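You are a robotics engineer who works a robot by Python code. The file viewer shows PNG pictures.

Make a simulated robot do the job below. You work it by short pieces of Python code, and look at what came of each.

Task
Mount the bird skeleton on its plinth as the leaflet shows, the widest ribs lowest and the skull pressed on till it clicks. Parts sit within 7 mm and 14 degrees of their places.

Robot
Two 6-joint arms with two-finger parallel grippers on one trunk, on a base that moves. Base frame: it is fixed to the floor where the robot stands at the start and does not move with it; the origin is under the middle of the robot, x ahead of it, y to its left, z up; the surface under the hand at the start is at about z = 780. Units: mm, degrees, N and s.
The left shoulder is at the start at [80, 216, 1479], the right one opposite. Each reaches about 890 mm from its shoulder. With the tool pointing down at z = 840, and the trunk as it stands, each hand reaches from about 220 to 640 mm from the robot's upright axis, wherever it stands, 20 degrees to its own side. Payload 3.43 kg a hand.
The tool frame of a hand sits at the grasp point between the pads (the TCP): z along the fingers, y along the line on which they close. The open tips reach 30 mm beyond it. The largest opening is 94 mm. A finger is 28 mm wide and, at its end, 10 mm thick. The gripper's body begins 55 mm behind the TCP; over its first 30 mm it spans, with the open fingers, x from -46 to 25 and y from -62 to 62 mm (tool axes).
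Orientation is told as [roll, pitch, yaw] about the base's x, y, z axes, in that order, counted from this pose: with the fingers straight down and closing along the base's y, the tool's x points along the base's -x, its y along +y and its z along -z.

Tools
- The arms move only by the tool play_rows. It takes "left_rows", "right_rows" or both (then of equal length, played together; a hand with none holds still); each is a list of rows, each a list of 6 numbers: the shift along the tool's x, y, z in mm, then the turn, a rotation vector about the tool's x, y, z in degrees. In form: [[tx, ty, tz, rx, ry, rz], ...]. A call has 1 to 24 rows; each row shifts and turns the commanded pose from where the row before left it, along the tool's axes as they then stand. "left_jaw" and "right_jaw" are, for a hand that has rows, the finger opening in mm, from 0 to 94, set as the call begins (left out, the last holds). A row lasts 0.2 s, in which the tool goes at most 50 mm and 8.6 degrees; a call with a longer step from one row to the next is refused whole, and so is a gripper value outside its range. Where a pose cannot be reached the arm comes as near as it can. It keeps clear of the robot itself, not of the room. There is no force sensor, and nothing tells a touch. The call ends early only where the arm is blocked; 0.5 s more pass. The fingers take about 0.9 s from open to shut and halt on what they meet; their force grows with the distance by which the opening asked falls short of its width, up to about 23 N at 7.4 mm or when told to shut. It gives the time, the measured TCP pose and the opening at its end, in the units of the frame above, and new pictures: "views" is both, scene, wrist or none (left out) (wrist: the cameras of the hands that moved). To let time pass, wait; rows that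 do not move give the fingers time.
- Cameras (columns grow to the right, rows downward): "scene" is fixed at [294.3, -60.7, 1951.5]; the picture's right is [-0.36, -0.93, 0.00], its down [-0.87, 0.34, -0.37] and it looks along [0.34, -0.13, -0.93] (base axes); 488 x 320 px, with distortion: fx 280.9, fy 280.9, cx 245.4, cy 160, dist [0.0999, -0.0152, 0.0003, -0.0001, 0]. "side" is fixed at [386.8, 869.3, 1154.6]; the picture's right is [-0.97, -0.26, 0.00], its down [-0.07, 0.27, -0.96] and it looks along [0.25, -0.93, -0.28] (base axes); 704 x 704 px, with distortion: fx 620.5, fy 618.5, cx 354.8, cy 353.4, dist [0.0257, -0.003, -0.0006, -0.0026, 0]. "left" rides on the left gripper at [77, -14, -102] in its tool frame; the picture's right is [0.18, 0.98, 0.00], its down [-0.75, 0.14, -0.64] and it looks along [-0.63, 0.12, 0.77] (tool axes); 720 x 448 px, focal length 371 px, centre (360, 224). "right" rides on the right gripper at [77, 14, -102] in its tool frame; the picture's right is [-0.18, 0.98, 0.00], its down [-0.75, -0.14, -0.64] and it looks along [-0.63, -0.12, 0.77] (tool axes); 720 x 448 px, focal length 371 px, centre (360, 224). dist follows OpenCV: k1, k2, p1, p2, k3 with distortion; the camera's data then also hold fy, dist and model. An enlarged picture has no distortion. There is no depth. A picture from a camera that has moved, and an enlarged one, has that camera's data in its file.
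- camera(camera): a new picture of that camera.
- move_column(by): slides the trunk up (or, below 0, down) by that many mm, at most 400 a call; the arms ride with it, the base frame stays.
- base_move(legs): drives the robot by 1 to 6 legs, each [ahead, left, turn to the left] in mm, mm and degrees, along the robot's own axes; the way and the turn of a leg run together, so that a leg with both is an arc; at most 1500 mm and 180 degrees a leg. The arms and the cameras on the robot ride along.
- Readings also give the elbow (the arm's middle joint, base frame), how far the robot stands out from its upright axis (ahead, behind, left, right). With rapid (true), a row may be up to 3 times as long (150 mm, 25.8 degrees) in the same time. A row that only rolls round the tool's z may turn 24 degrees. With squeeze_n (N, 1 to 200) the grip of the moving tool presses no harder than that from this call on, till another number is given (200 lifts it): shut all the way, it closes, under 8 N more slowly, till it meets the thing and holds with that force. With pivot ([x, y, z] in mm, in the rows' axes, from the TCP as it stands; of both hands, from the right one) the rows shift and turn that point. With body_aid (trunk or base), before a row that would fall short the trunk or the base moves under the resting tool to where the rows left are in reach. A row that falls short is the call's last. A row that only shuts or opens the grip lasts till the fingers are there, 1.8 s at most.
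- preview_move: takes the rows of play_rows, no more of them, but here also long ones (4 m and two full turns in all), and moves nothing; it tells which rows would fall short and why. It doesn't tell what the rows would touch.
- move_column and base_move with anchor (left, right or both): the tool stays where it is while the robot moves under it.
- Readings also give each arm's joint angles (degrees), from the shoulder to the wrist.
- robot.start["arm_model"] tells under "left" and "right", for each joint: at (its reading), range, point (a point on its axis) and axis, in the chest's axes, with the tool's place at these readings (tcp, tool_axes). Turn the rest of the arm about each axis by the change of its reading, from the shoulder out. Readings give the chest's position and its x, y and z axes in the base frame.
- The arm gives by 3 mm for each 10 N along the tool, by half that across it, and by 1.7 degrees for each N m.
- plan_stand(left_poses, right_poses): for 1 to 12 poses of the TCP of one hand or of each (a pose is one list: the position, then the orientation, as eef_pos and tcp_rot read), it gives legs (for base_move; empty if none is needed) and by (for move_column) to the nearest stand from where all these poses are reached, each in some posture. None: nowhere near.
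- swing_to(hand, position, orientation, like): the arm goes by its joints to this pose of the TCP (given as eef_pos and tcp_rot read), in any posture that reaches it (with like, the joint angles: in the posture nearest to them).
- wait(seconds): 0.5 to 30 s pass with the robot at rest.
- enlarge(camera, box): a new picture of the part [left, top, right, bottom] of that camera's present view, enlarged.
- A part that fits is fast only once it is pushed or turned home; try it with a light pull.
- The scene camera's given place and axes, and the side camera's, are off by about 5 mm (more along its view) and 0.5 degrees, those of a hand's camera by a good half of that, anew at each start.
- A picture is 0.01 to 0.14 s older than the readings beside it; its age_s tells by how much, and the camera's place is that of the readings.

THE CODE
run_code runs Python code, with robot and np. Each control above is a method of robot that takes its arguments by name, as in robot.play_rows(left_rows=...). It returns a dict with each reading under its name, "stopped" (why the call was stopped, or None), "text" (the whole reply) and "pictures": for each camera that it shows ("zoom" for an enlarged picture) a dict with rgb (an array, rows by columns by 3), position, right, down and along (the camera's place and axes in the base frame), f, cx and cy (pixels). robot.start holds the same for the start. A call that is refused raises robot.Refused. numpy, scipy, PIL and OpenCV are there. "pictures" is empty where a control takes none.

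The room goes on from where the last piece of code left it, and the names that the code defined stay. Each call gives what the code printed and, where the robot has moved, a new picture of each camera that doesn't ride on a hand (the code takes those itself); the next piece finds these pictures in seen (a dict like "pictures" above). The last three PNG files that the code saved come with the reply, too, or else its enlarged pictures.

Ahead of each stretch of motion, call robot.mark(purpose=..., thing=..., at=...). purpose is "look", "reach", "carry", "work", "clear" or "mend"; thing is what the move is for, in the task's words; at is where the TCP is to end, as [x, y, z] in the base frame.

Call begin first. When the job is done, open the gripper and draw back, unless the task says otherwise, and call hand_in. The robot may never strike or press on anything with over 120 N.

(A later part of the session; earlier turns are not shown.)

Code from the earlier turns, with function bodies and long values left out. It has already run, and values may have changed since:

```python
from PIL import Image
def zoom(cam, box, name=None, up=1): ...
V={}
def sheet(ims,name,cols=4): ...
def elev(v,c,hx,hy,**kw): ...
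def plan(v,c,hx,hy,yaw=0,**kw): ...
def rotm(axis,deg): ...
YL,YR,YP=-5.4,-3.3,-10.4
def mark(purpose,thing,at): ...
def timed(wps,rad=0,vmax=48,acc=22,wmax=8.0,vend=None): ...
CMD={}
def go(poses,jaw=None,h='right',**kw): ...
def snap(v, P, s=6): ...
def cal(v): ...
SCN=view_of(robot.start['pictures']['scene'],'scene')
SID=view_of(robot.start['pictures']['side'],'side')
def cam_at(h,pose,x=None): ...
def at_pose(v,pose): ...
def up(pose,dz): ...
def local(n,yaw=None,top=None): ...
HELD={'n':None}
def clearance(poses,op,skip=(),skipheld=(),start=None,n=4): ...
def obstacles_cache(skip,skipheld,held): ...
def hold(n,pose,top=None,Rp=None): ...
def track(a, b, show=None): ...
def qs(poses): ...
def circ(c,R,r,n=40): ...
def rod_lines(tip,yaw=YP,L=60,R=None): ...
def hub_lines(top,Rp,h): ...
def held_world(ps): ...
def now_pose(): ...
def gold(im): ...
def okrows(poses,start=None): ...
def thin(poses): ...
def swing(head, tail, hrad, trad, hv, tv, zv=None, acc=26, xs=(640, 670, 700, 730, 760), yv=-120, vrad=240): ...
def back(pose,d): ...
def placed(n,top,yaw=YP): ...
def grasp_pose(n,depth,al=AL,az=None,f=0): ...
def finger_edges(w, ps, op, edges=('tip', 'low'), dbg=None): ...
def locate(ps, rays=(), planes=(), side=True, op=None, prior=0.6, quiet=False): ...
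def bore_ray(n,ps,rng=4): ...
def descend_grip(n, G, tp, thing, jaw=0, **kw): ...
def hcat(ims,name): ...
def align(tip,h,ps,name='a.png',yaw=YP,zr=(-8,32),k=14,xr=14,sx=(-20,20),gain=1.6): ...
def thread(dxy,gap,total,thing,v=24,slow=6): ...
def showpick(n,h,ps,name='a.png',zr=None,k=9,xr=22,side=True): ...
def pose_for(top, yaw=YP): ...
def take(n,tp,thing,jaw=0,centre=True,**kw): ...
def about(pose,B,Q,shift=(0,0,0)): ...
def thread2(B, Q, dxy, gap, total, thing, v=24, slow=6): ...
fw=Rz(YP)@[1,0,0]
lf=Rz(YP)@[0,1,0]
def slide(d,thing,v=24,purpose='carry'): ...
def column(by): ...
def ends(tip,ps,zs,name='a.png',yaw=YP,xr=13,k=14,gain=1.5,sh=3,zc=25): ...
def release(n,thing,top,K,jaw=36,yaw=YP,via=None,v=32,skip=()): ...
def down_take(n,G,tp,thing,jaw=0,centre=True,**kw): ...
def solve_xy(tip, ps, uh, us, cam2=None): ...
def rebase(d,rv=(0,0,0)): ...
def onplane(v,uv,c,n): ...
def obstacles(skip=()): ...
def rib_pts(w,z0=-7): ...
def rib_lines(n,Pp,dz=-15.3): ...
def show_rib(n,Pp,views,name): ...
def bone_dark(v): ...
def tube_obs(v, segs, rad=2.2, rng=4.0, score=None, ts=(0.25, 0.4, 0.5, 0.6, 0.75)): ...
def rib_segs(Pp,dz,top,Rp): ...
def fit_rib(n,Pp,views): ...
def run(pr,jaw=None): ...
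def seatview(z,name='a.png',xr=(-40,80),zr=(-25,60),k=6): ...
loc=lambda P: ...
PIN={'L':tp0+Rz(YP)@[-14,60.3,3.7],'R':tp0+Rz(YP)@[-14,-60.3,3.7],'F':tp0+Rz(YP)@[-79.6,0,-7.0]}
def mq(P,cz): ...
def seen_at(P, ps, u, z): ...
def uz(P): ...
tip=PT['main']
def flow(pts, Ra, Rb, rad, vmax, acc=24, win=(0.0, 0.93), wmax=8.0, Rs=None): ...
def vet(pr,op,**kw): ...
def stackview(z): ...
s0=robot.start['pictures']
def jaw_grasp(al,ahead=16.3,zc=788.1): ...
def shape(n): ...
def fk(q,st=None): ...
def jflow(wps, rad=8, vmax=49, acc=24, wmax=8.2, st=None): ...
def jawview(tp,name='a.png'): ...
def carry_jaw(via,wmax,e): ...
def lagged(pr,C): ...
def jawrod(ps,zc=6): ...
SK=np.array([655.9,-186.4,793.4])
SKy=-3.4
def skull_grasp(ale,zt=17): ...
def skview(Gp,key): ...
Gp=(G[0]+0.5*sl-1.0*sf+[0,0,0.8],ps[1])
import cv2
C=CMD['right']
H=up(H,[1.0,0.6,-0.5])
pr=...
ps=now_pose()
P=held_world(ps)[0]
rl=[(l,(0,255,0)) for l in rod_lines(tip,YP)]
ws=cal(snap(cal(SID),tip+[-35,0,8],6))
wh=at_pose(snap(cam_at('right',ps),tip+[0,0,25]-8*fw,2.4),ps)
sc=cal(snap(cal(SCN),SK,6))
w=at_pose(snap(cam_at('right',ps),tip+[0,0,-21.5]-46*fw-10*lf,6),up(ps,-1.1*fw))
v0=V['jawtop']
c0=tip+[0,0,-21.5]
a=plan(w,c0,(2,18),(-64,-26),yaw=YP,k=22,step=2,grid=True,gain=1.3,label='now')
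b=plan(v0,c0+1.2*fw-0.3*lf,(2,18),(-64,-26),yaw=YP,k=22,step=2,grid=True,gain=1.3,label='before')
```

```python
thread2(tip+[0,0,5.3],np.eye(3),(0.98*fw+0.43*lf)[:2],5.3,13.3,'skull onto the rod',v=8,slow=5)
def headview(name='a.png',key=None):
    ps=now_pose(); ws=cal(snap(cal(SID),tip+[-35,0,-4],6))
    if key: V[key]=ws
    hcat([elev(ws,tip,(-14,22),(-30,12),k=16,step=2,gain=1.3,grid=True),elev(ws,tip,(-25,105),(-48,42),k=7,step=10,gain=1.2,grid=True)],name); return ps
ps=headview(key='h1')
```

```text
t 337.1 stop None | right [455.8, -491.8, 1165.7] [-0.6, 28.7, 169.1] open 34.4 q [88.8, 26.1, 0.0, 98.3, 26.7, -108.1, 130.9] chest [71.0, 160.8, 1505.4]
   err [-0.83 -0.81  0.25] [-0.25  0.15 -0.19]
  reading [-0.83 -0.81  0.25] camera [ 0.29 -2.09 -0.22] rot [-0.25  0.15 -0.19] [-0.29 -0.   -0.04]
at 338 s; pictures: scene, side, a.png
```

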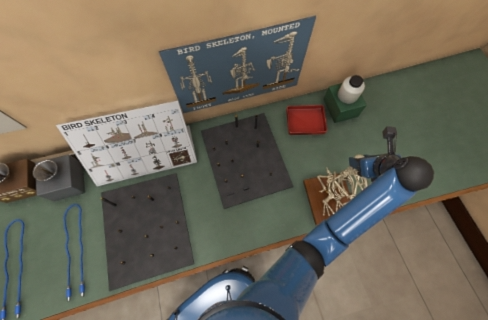

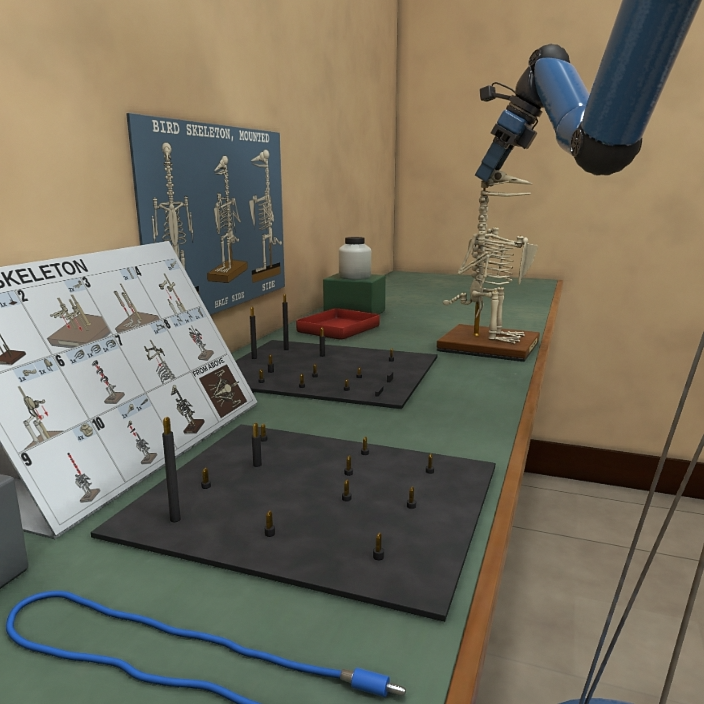

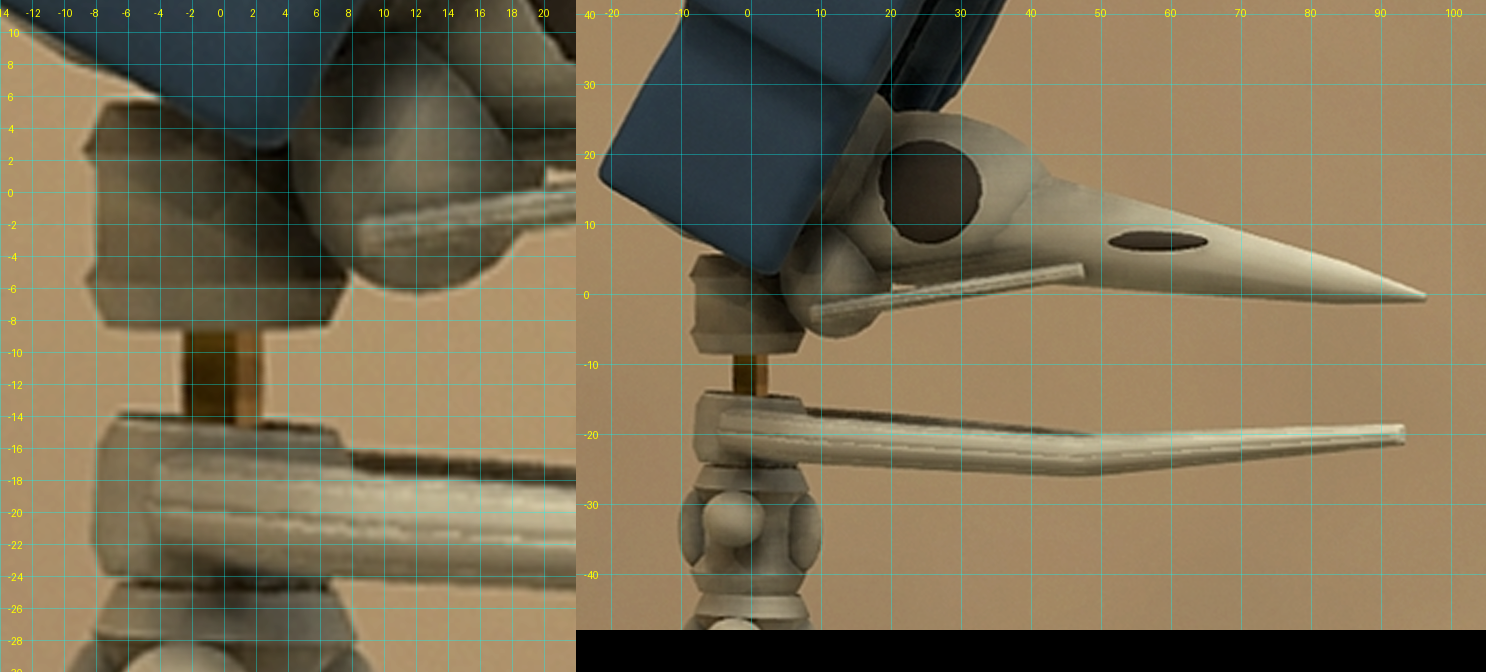

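```python
C=CMD['right']; C_free=C; T=up(C,[0,0,-10]+0.6*fw); pr=timed([C,T],vmax=4,acc=4)+[T]; print(len(pr))
mark('work','press the skull on till it clicks',T[0]); r=go(pr); print(r['text'][:600])
ps=headview(key='h2')
```

```text
5
t 339.5 stop None | right [454.9, -491.3, 1160.1] [-0.7, 29.2, 169.1] open 34.4 q [88.9, 25.7, 0.0, 97.7, 26.9, -107.1, 130.5] chest [69.0, 160.2, 1505.2]
   err [-2.32 -0.2   4.65] [-0.26 -0.36 -0.15]
time: 339.5
left_eef_pos: [179.5, 803.0, 1033.0]
left_tcp_rot: [-0.1, 0.0, 96.8]
left_opening: 94.0
left_joint angles: [59.9, 12.3, 0.0, 98.4, 0.1, -110.6, 19.9]
left_elbow: [109.9, 502.0, 1161.0]
right_eef_pos: [454.9, -491.3, 1160.1]
right_tcp_rot: [-0.7, 29.2, 169.1]
right_opening: 34.4
right_joint angles: [88.9, 25.7, 0.0, 97.7, 26.9, -107.1, 130.5]
right_elbow: [270.4, -207.0, 1195.4]
right joints allow a turn about the tool's z of: [40.0, -300.0]
trunk travel left (down, up): [-837.0, 3.0]
robot x, y, heading: [69.1, 155.3, 17.0]
stands out: [356.0, 381.0, 635.0, 778.0]
chest position: [
  reading [-2.32 -0.2   4.65] camera [-2.85 -1.11  6.  ] rot [-0.26 -0.36 -0.15] [-0.22 -0.38 -0.07]
at 340 s; pictures: scene, side, a.png
```

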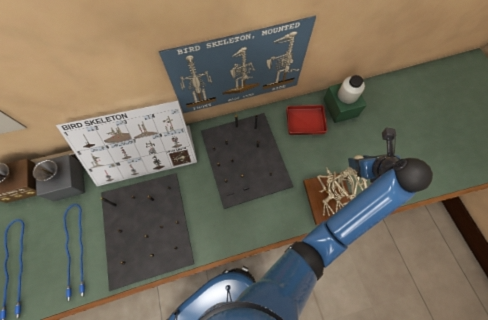

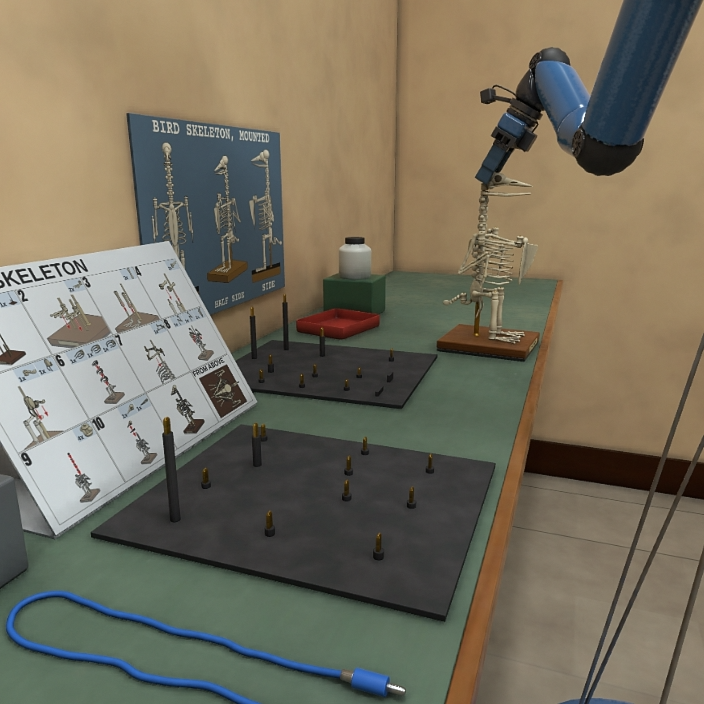

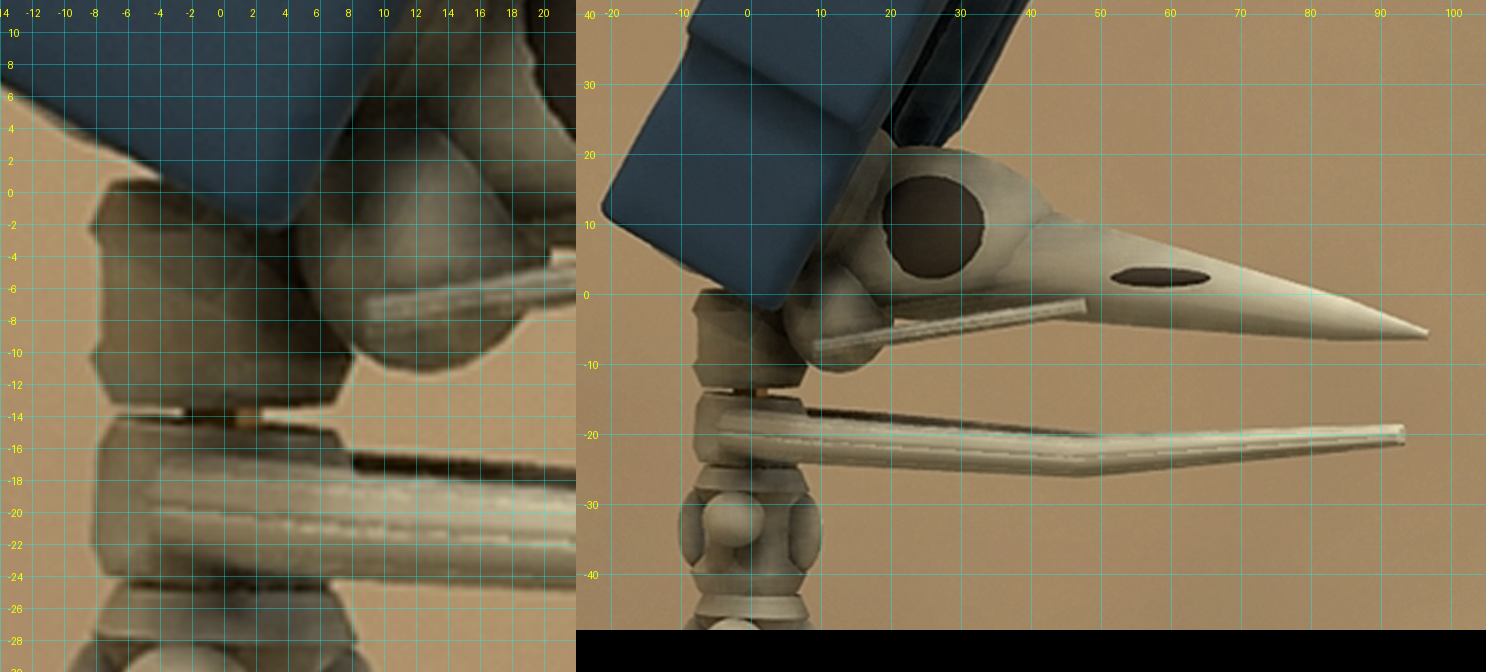

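```python
C=CMD['right']; T=up(C,[0,0,-3.5]+0.7*fw); pr=timed([C,T],vmax=3,acc=3)+[T]
mark('work','press the skull on till it clicks',T[0]); r=go(pr)
ps=headview(key='h3')
```

```text
t 340.4 stop None | right [454.9, -491.2, 1160.0] [-0.4, 29.4, 169.3] open 34.4 q [88.9, 25.7, 0.0, 97.6, 26.9, -106.7, 130.4] chest [69.7, 161.7, 1506.0]
   err [-3.01  0.02  8.05] [-0.55 -0.51 -0.09]
  reading [-3.01  0.02  8.05] camera [-2.95 -1.33  8.87] rot [-0.55 -0.51 -0.09] [-0.52 -0.54 -0.18]
at 340 s; pictures: scene, side, a.png
```

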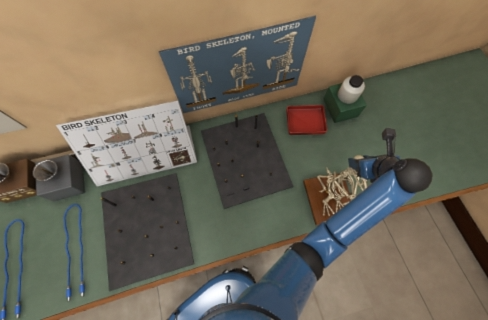

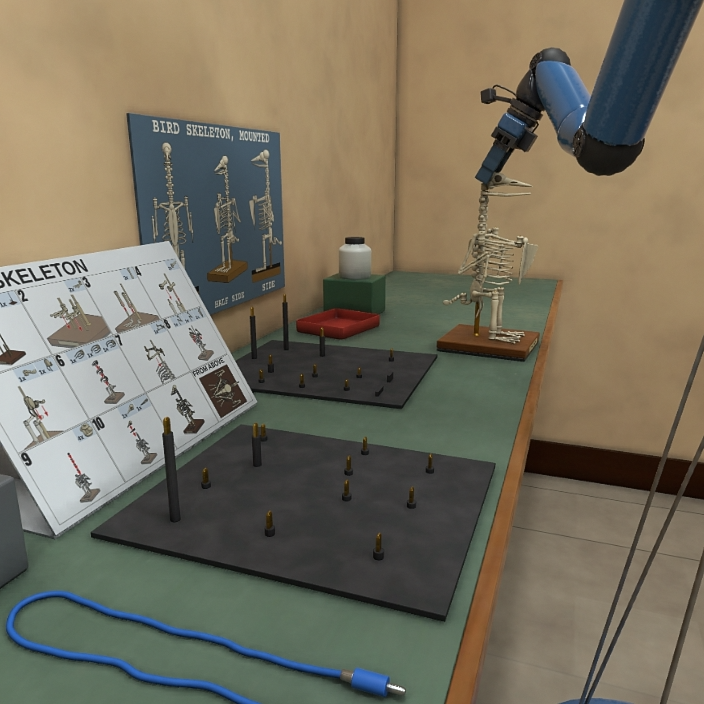

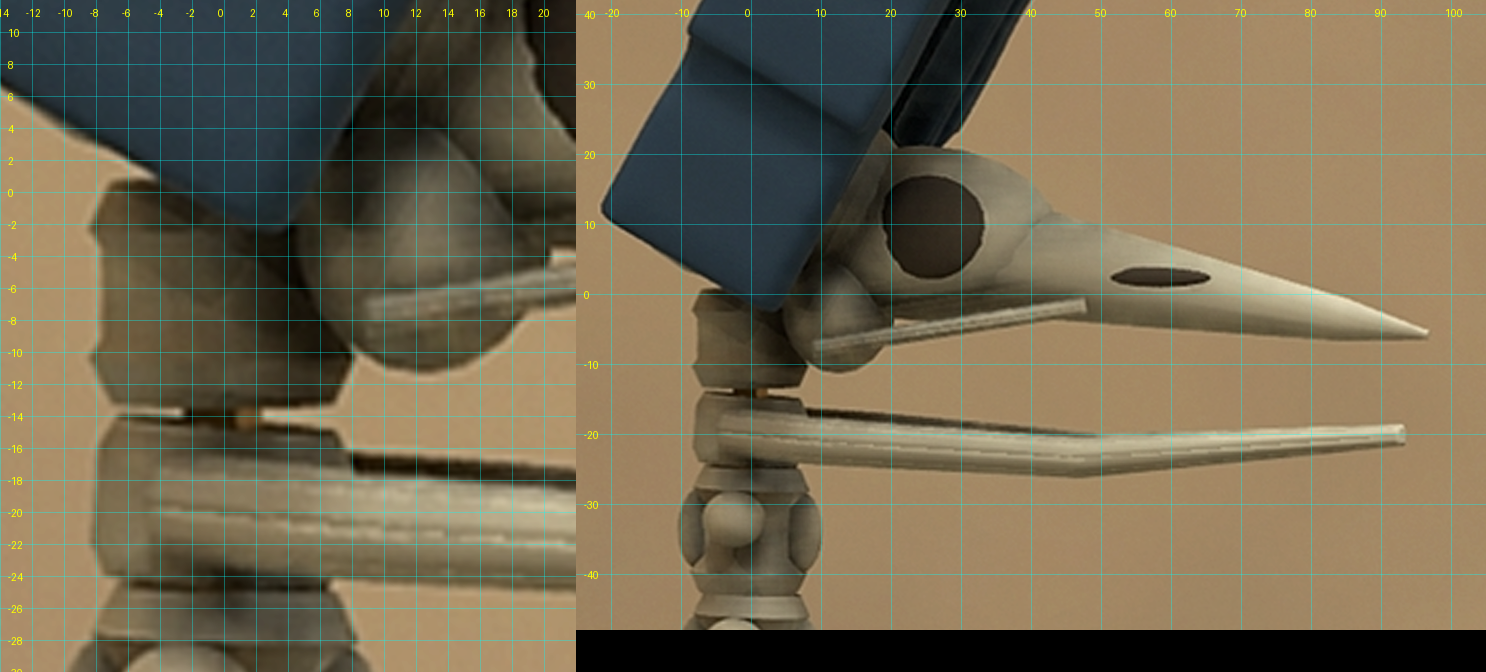

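```python
C=CMD['right']; N0=up(C_free,[0,0,-5.1]-0.25*fw); T=up(N0,[0,0,2.0]-0.4*fw); pr=timed([C,T],vmax=5,acc=4)+[T]
mark('work','try the skull with a light pull',T[0]); r=go(pr)
ps=headview(key='h4')
b0=np.r_[tip[:2],790]; elev(cal(snap(cal(SID),b0+[-20,60,10],5)),b0,(-110,130),(-35,45),k=5,step=10,grid=True).save('b.png')
```

```text
t 341.5 stop None | right [455.0, -491.6, 1160.0] [-0.7, 29.0, 169.0] open 34.4 q [88.9, 25.7, 0.0, 98.1, 26.7, -107.6, 130.7] chest [70.7, 157.1, 1505.7]
   err [-0.99 -0.73 -2.35] [-0.22 -0.16 -0.25]
  reading [-0.99 -0.73 -2.35] camera [-1.21 -1.76 -2.06] rot [-0.22 -0.16 -0.25] [-0.1  -0.02 -0.12]
at 342 s; pictures: scene, side, a.png, b.png
```

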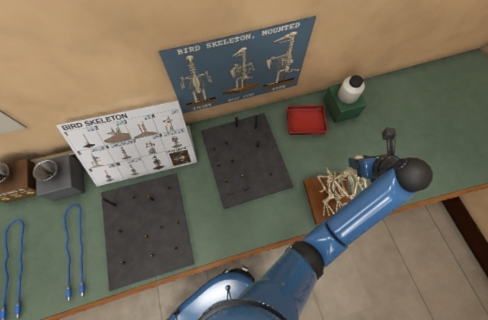

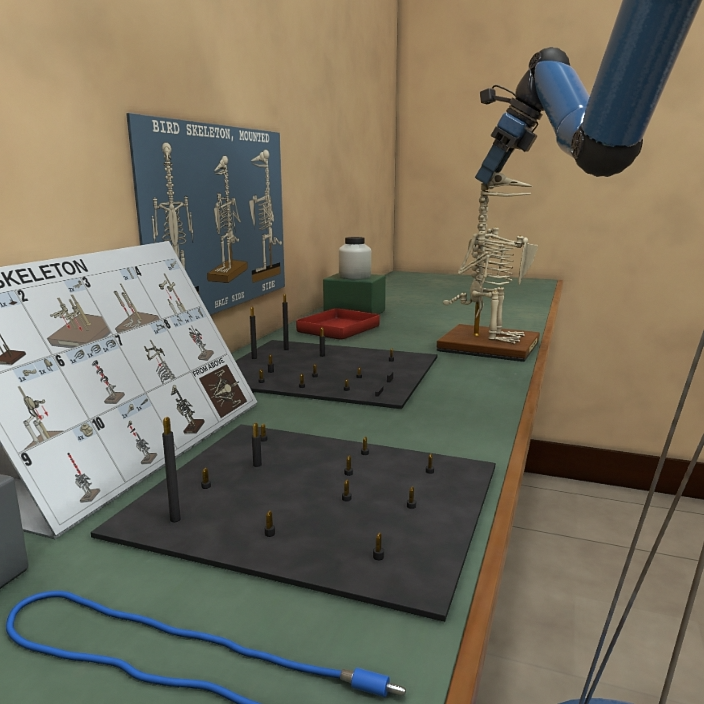

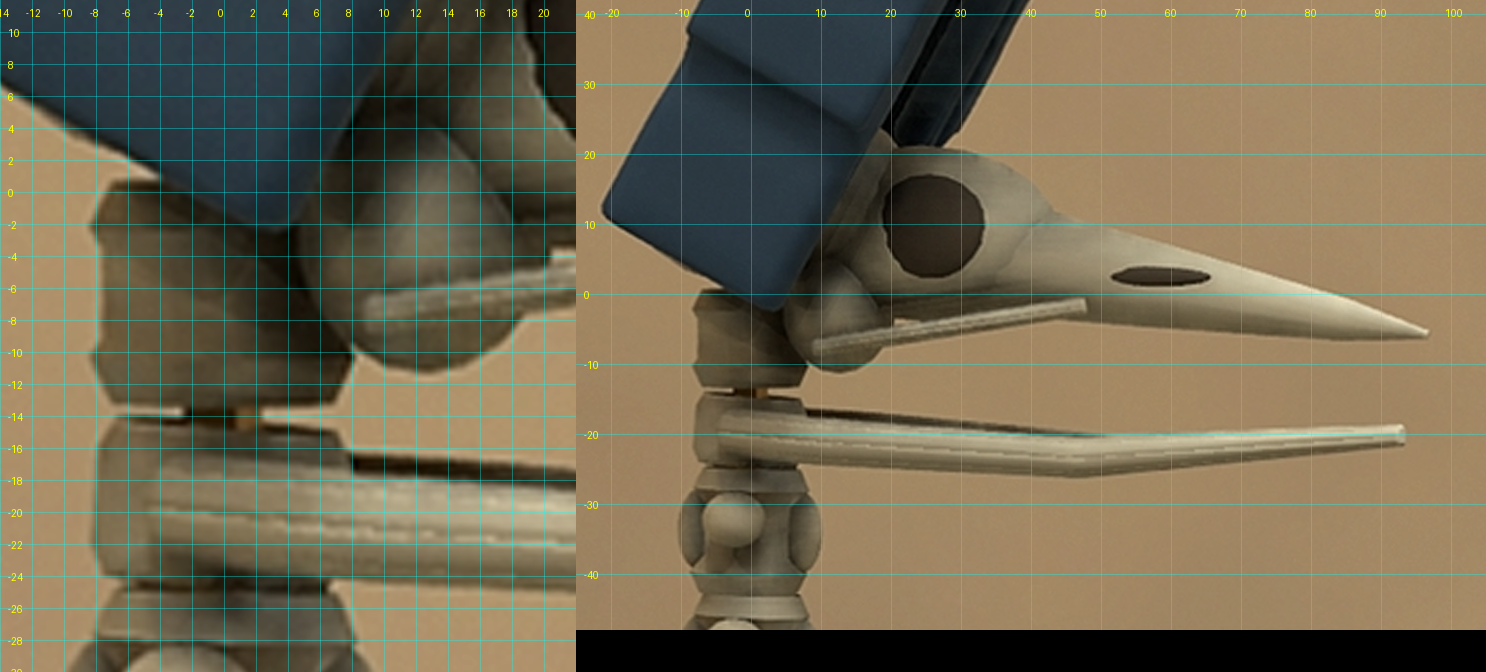

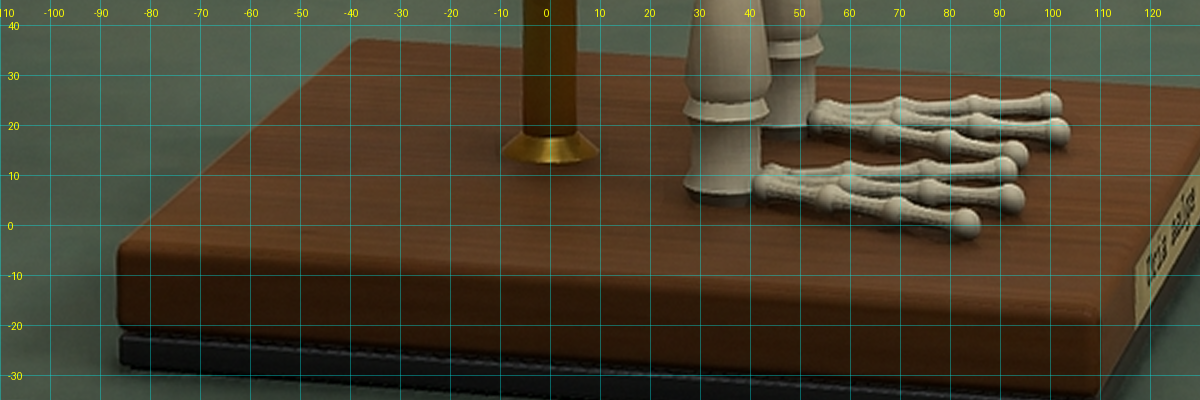

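```python
placed('skull',tip+[0,0,-13.4],YP); HELD['n']=None; C=CMD['right']
K=about(N0,N0[0],rotm(lf,-8),np.array([0,0,46])-10*fw); F=about(N0,N0[0],rotm(lf,-12),[70,190,10])
pr=[N0]*4+flow([N0[0],K[0],K[0]+[22,90,2],F[0]],N0[1],F[1],[(16,30),60],[26,40,44],acc=18,win=(0,0.35))
ms=[mq(p,1505)[0] for p in pr]; print(len(pr),ms); ok,t=okrows(pr); print(ok,t); clearance(lagged(pr,C)[4:],60,start=N0,n=6)
if ok and min(ms)>1.5:
    mark('clear','skull',F[0]); go(pr,jaw=60)
```

```text
14 [7.3, 7.3, 7.3, 7.3, 6.4, 5.3, 4.9, 6.8, 7.3, 8.1, 10.6, 13.7, 15.9, 16.6]
True every row is in reach
  clear: [('finger', 'skull', 9.9), ('finger', 'jaw', 21.0)]
t 344.7 stop None | right [526.3, -301.6, 1169.8] [-1.2, 40.6, 169.1] open 59.3 q [71.3, 2.6, 0.0, 128.7, 27.9, -98.9, 148.6] chest [71.3, 159.4, 1505.3]
   err [-0.08 -0.66 -0.55] [0.16 0.17 0.13]
at 345 s; pictures: scene, side
```

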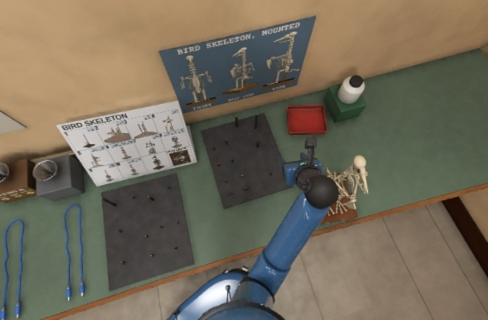

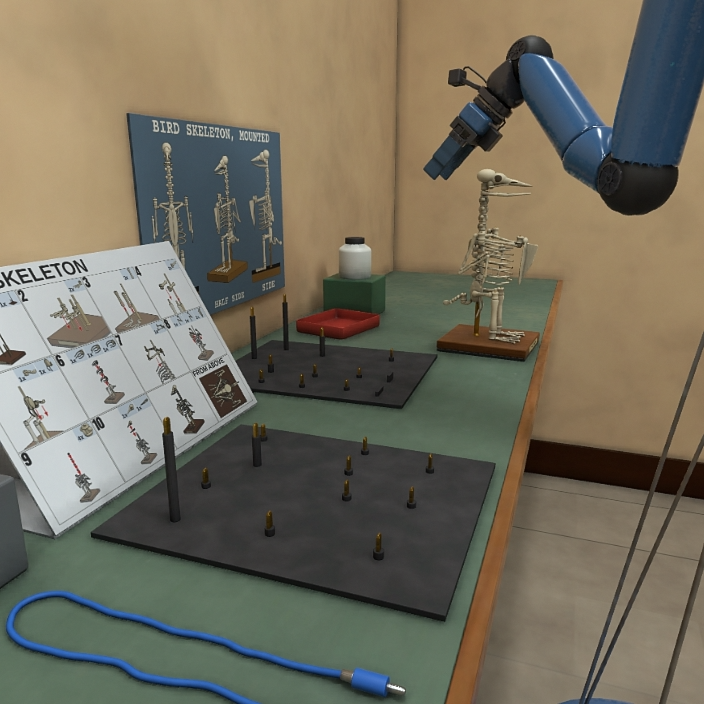

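```python
z=zoom('side',[392,160,592,360]); a=Image.fromarray(z['rgb']).resize((900,900),Image.LANCZOS)
# the poster, squared up
zp=zoom('side',[110,105,330,325]); im=zp['rgb']; s=704/220
src=np.float32([[127,113],[283,131],[286,292],[146,318]]); src=(src-[110,105])*s
Hm=cv2.getPerspectiveTransform(np.float32(src),np.float32([[0,0],[1000,0],[1000,900],[0,900]])); b=Image.fromarray(cv2.warpPerspective(im,Hm,(1000,900),flags=cv2.INTER_CUBIC))
hcat([a,b],'a.png')
n1=robot.camera(camera='scene')['pictures']['scene']['rgb']; n2=robot.camera(camera='side')['pictures']['side']['rgb']
sheet([Image.fromarray(x).resize((976,640),Image.LANCZOS) for x in (s0['scene']['rgb'],n1)],'b.png',cols=2)
z1=zoom('side',[432,250,552,370]); z2=zoom('side',[437,160,557,280]); hcat([Image.fromarray(z1['rgb']),Image.fromarray(z2['rgb'])],'c.png')
```

```text
at 345 s; pictures: a.png, b.png, c.png
```

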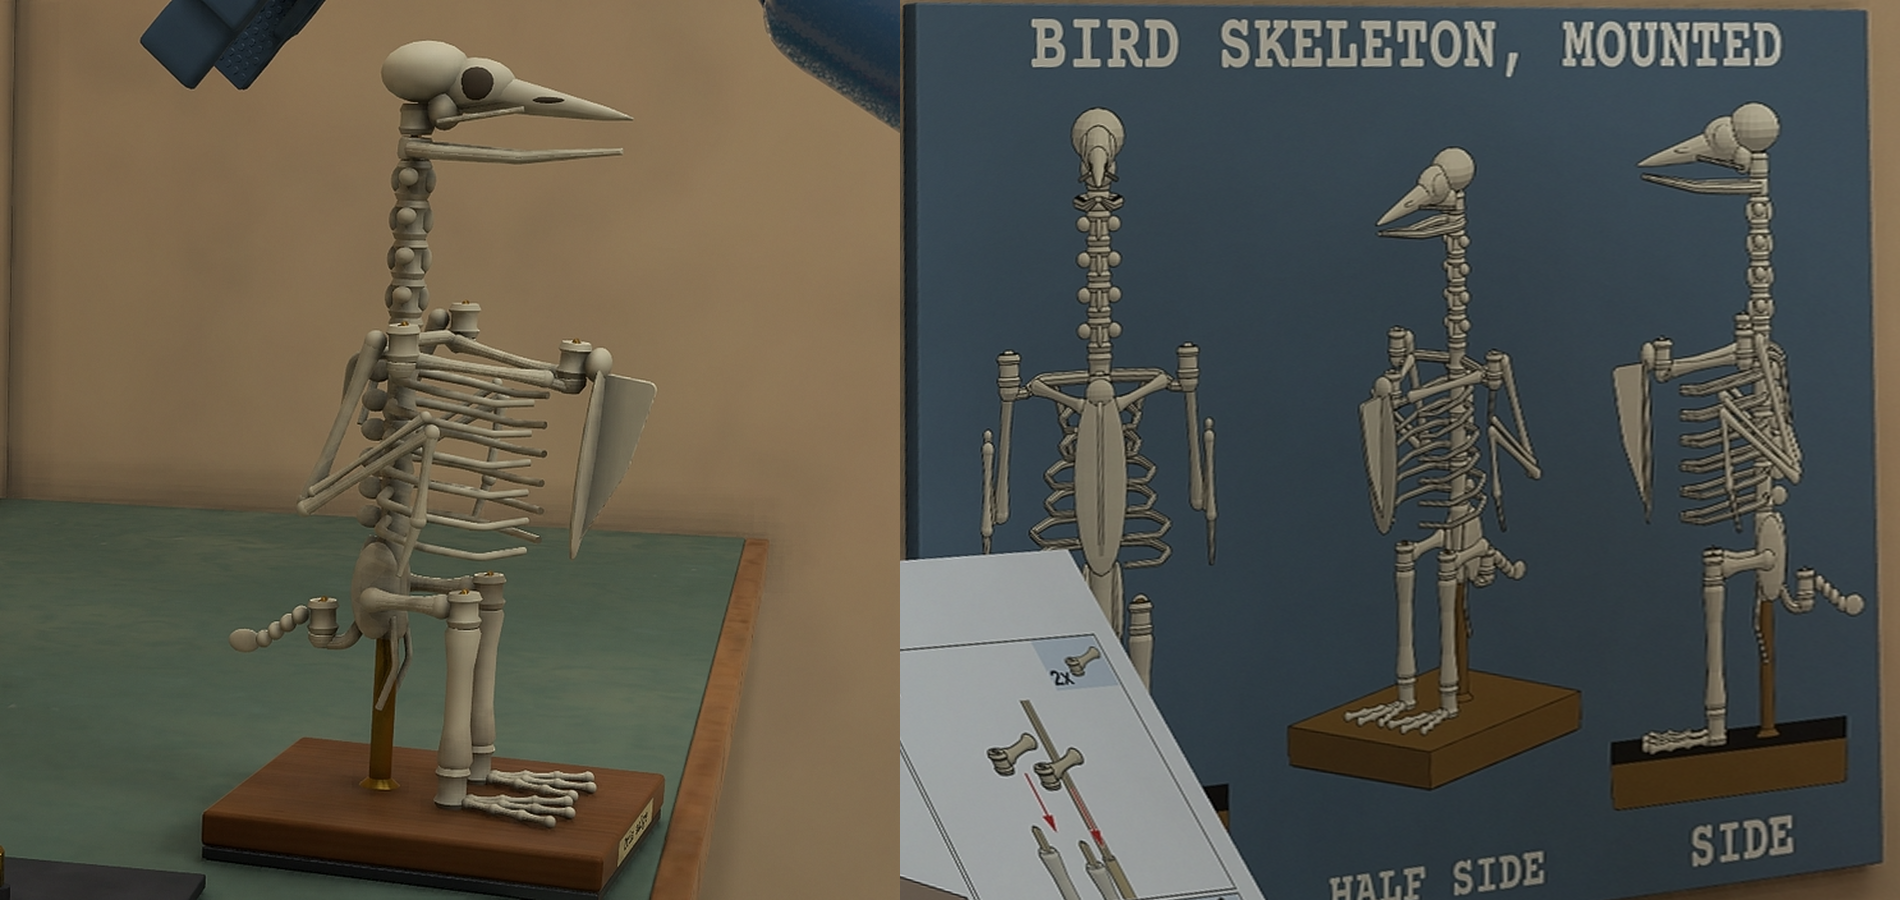

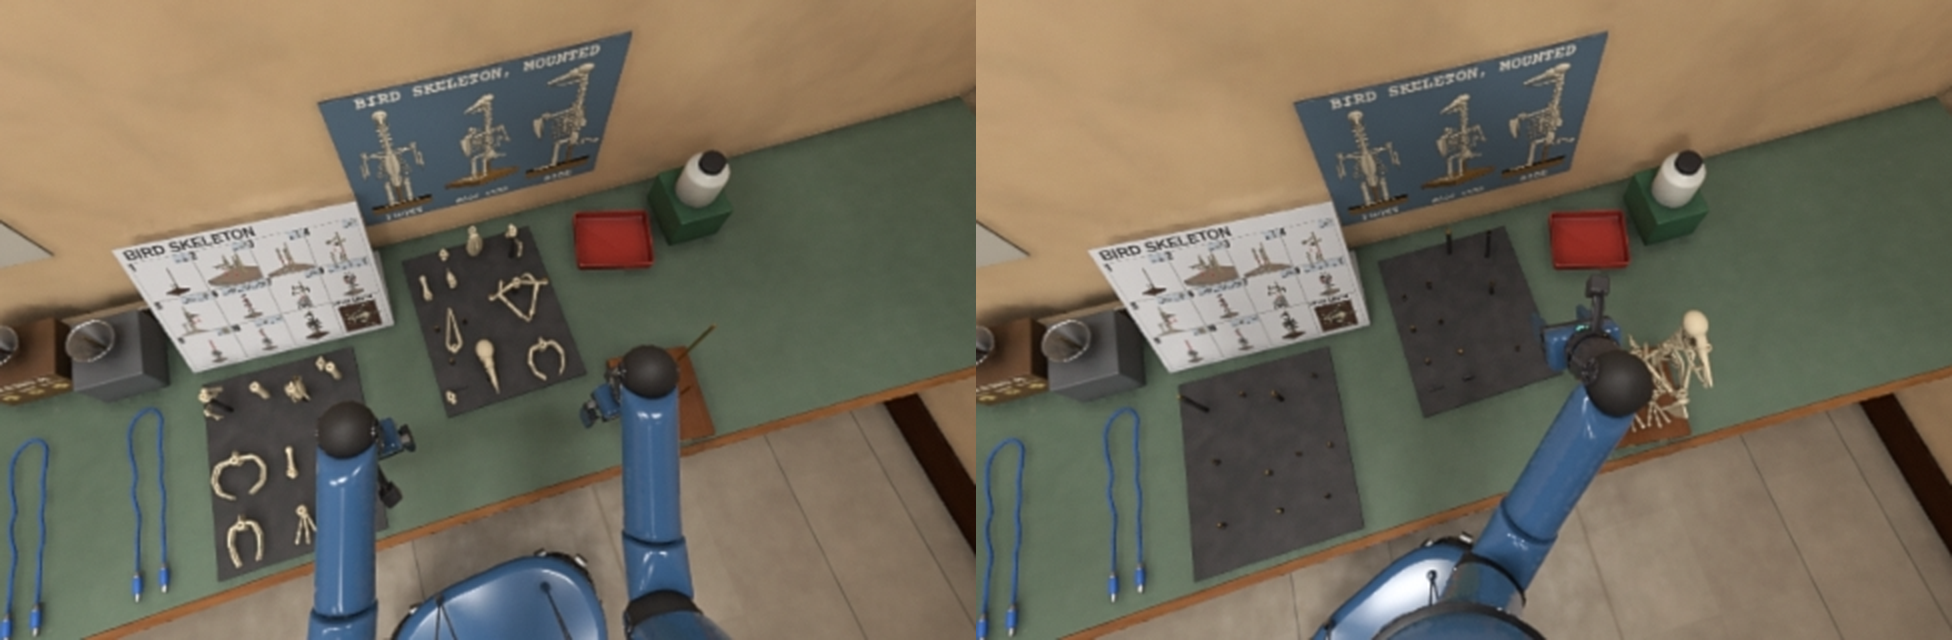

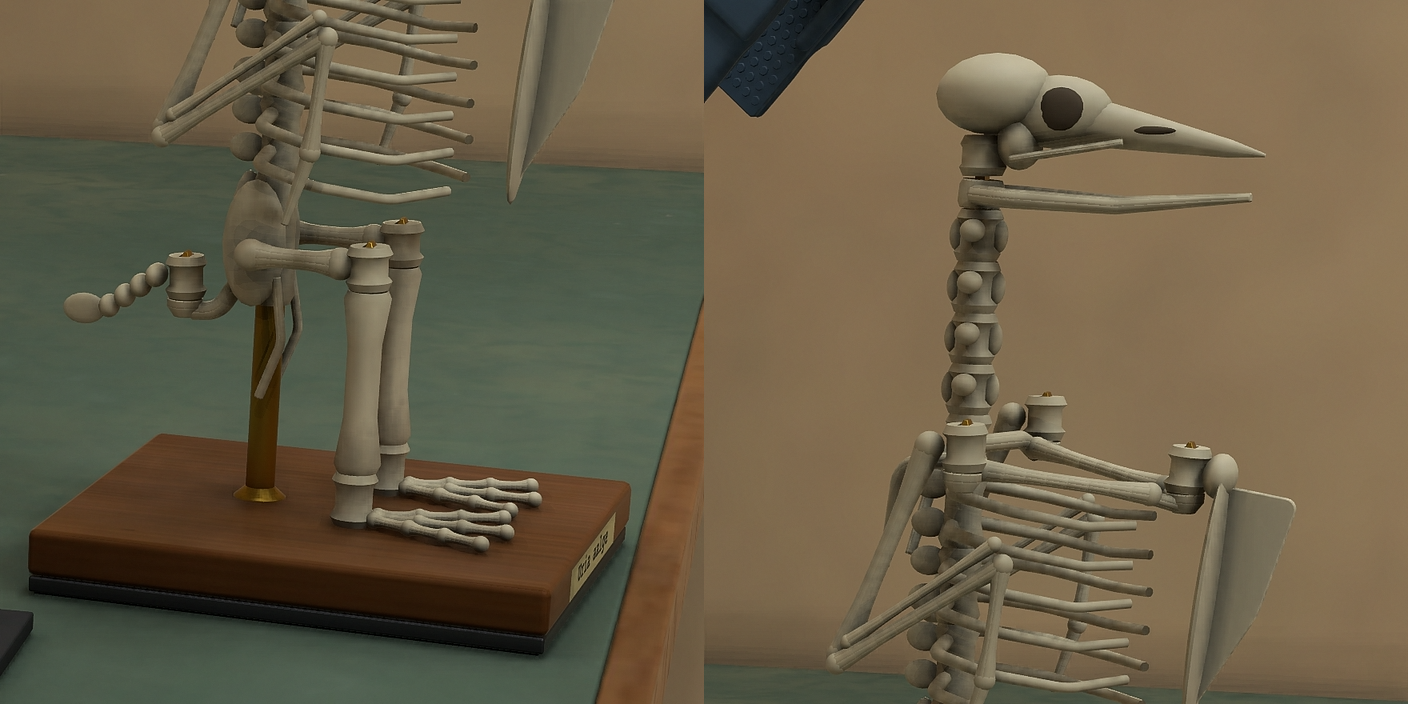

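```python
ws=cal(snap(cal(SID),tip+[-35,0,-4],6))
a=elev(ws,tip,(-25,105),(-48,42),k=6,step=10,gain=1.2,grid=True,label='released'); b=elev(V['h4'],tip,(-25,105),(-48,42),k=6,step=10,gain=1.2,grid=True,label='held')
hcat([a,b],'a.png')
sc=cal(snap(cal(SCN),[440,-490,1060],4.5)); ims=[]
for nm in 'LRF':
    P=PIN[nm]; ims.append(plan(cal(snap(cal(SCN),P,6)),P,(-15,15),(-15,15),yaw=YP,k=10,step=5,grid=True,label=nm))
ims.append(plan(cal(snap(cal(SCN),tip+[-40,8,0],6)),tip+[0,0,-5],(-30,30),(-110,30),yaw=YP,k=4,step=10,grid=True,label='head'))
hcat(ims,'b.png')
```

```text
at 345 s; pictures: a.png, b.png
```

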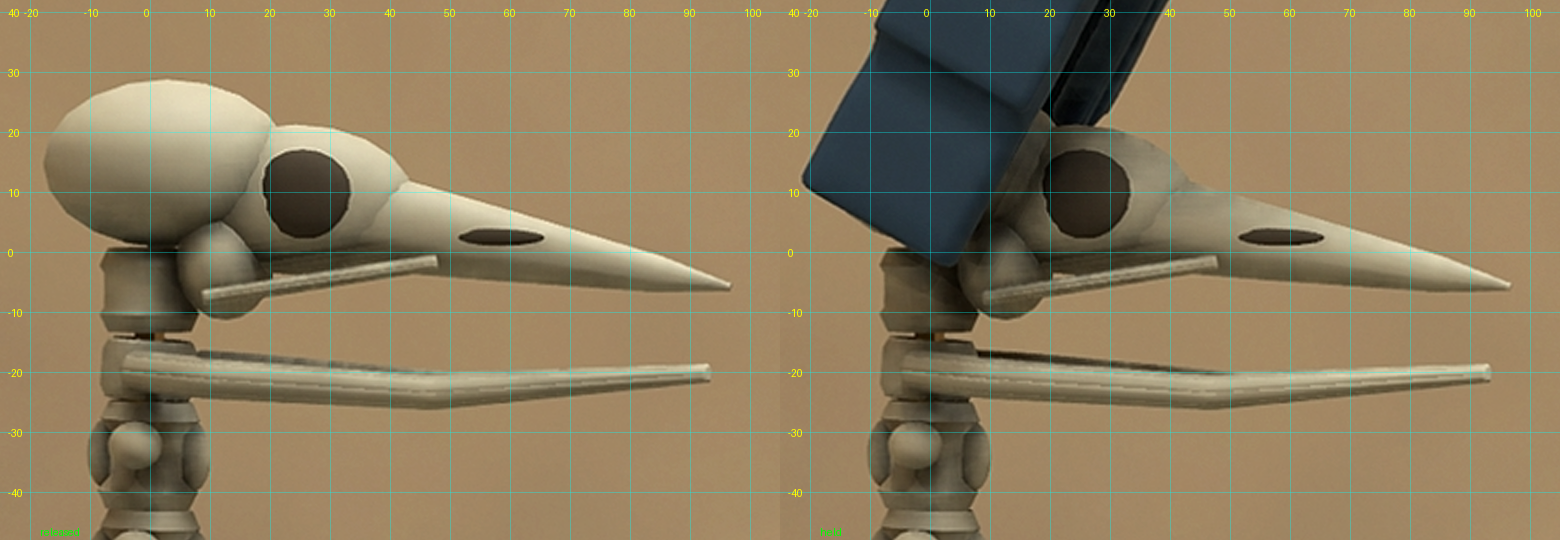

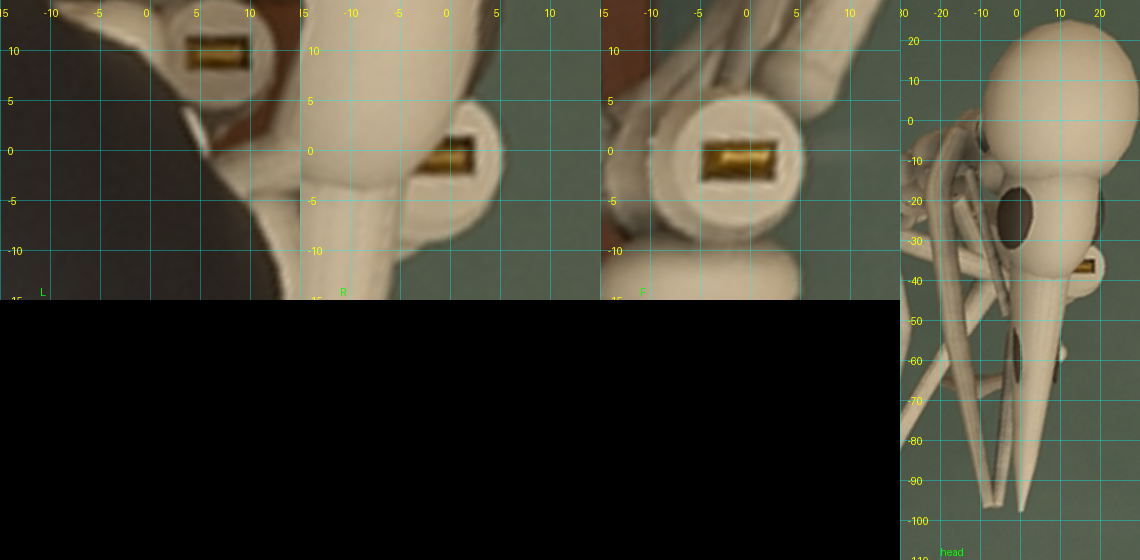

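Request:
hand_in()

```text
Handed in.
```

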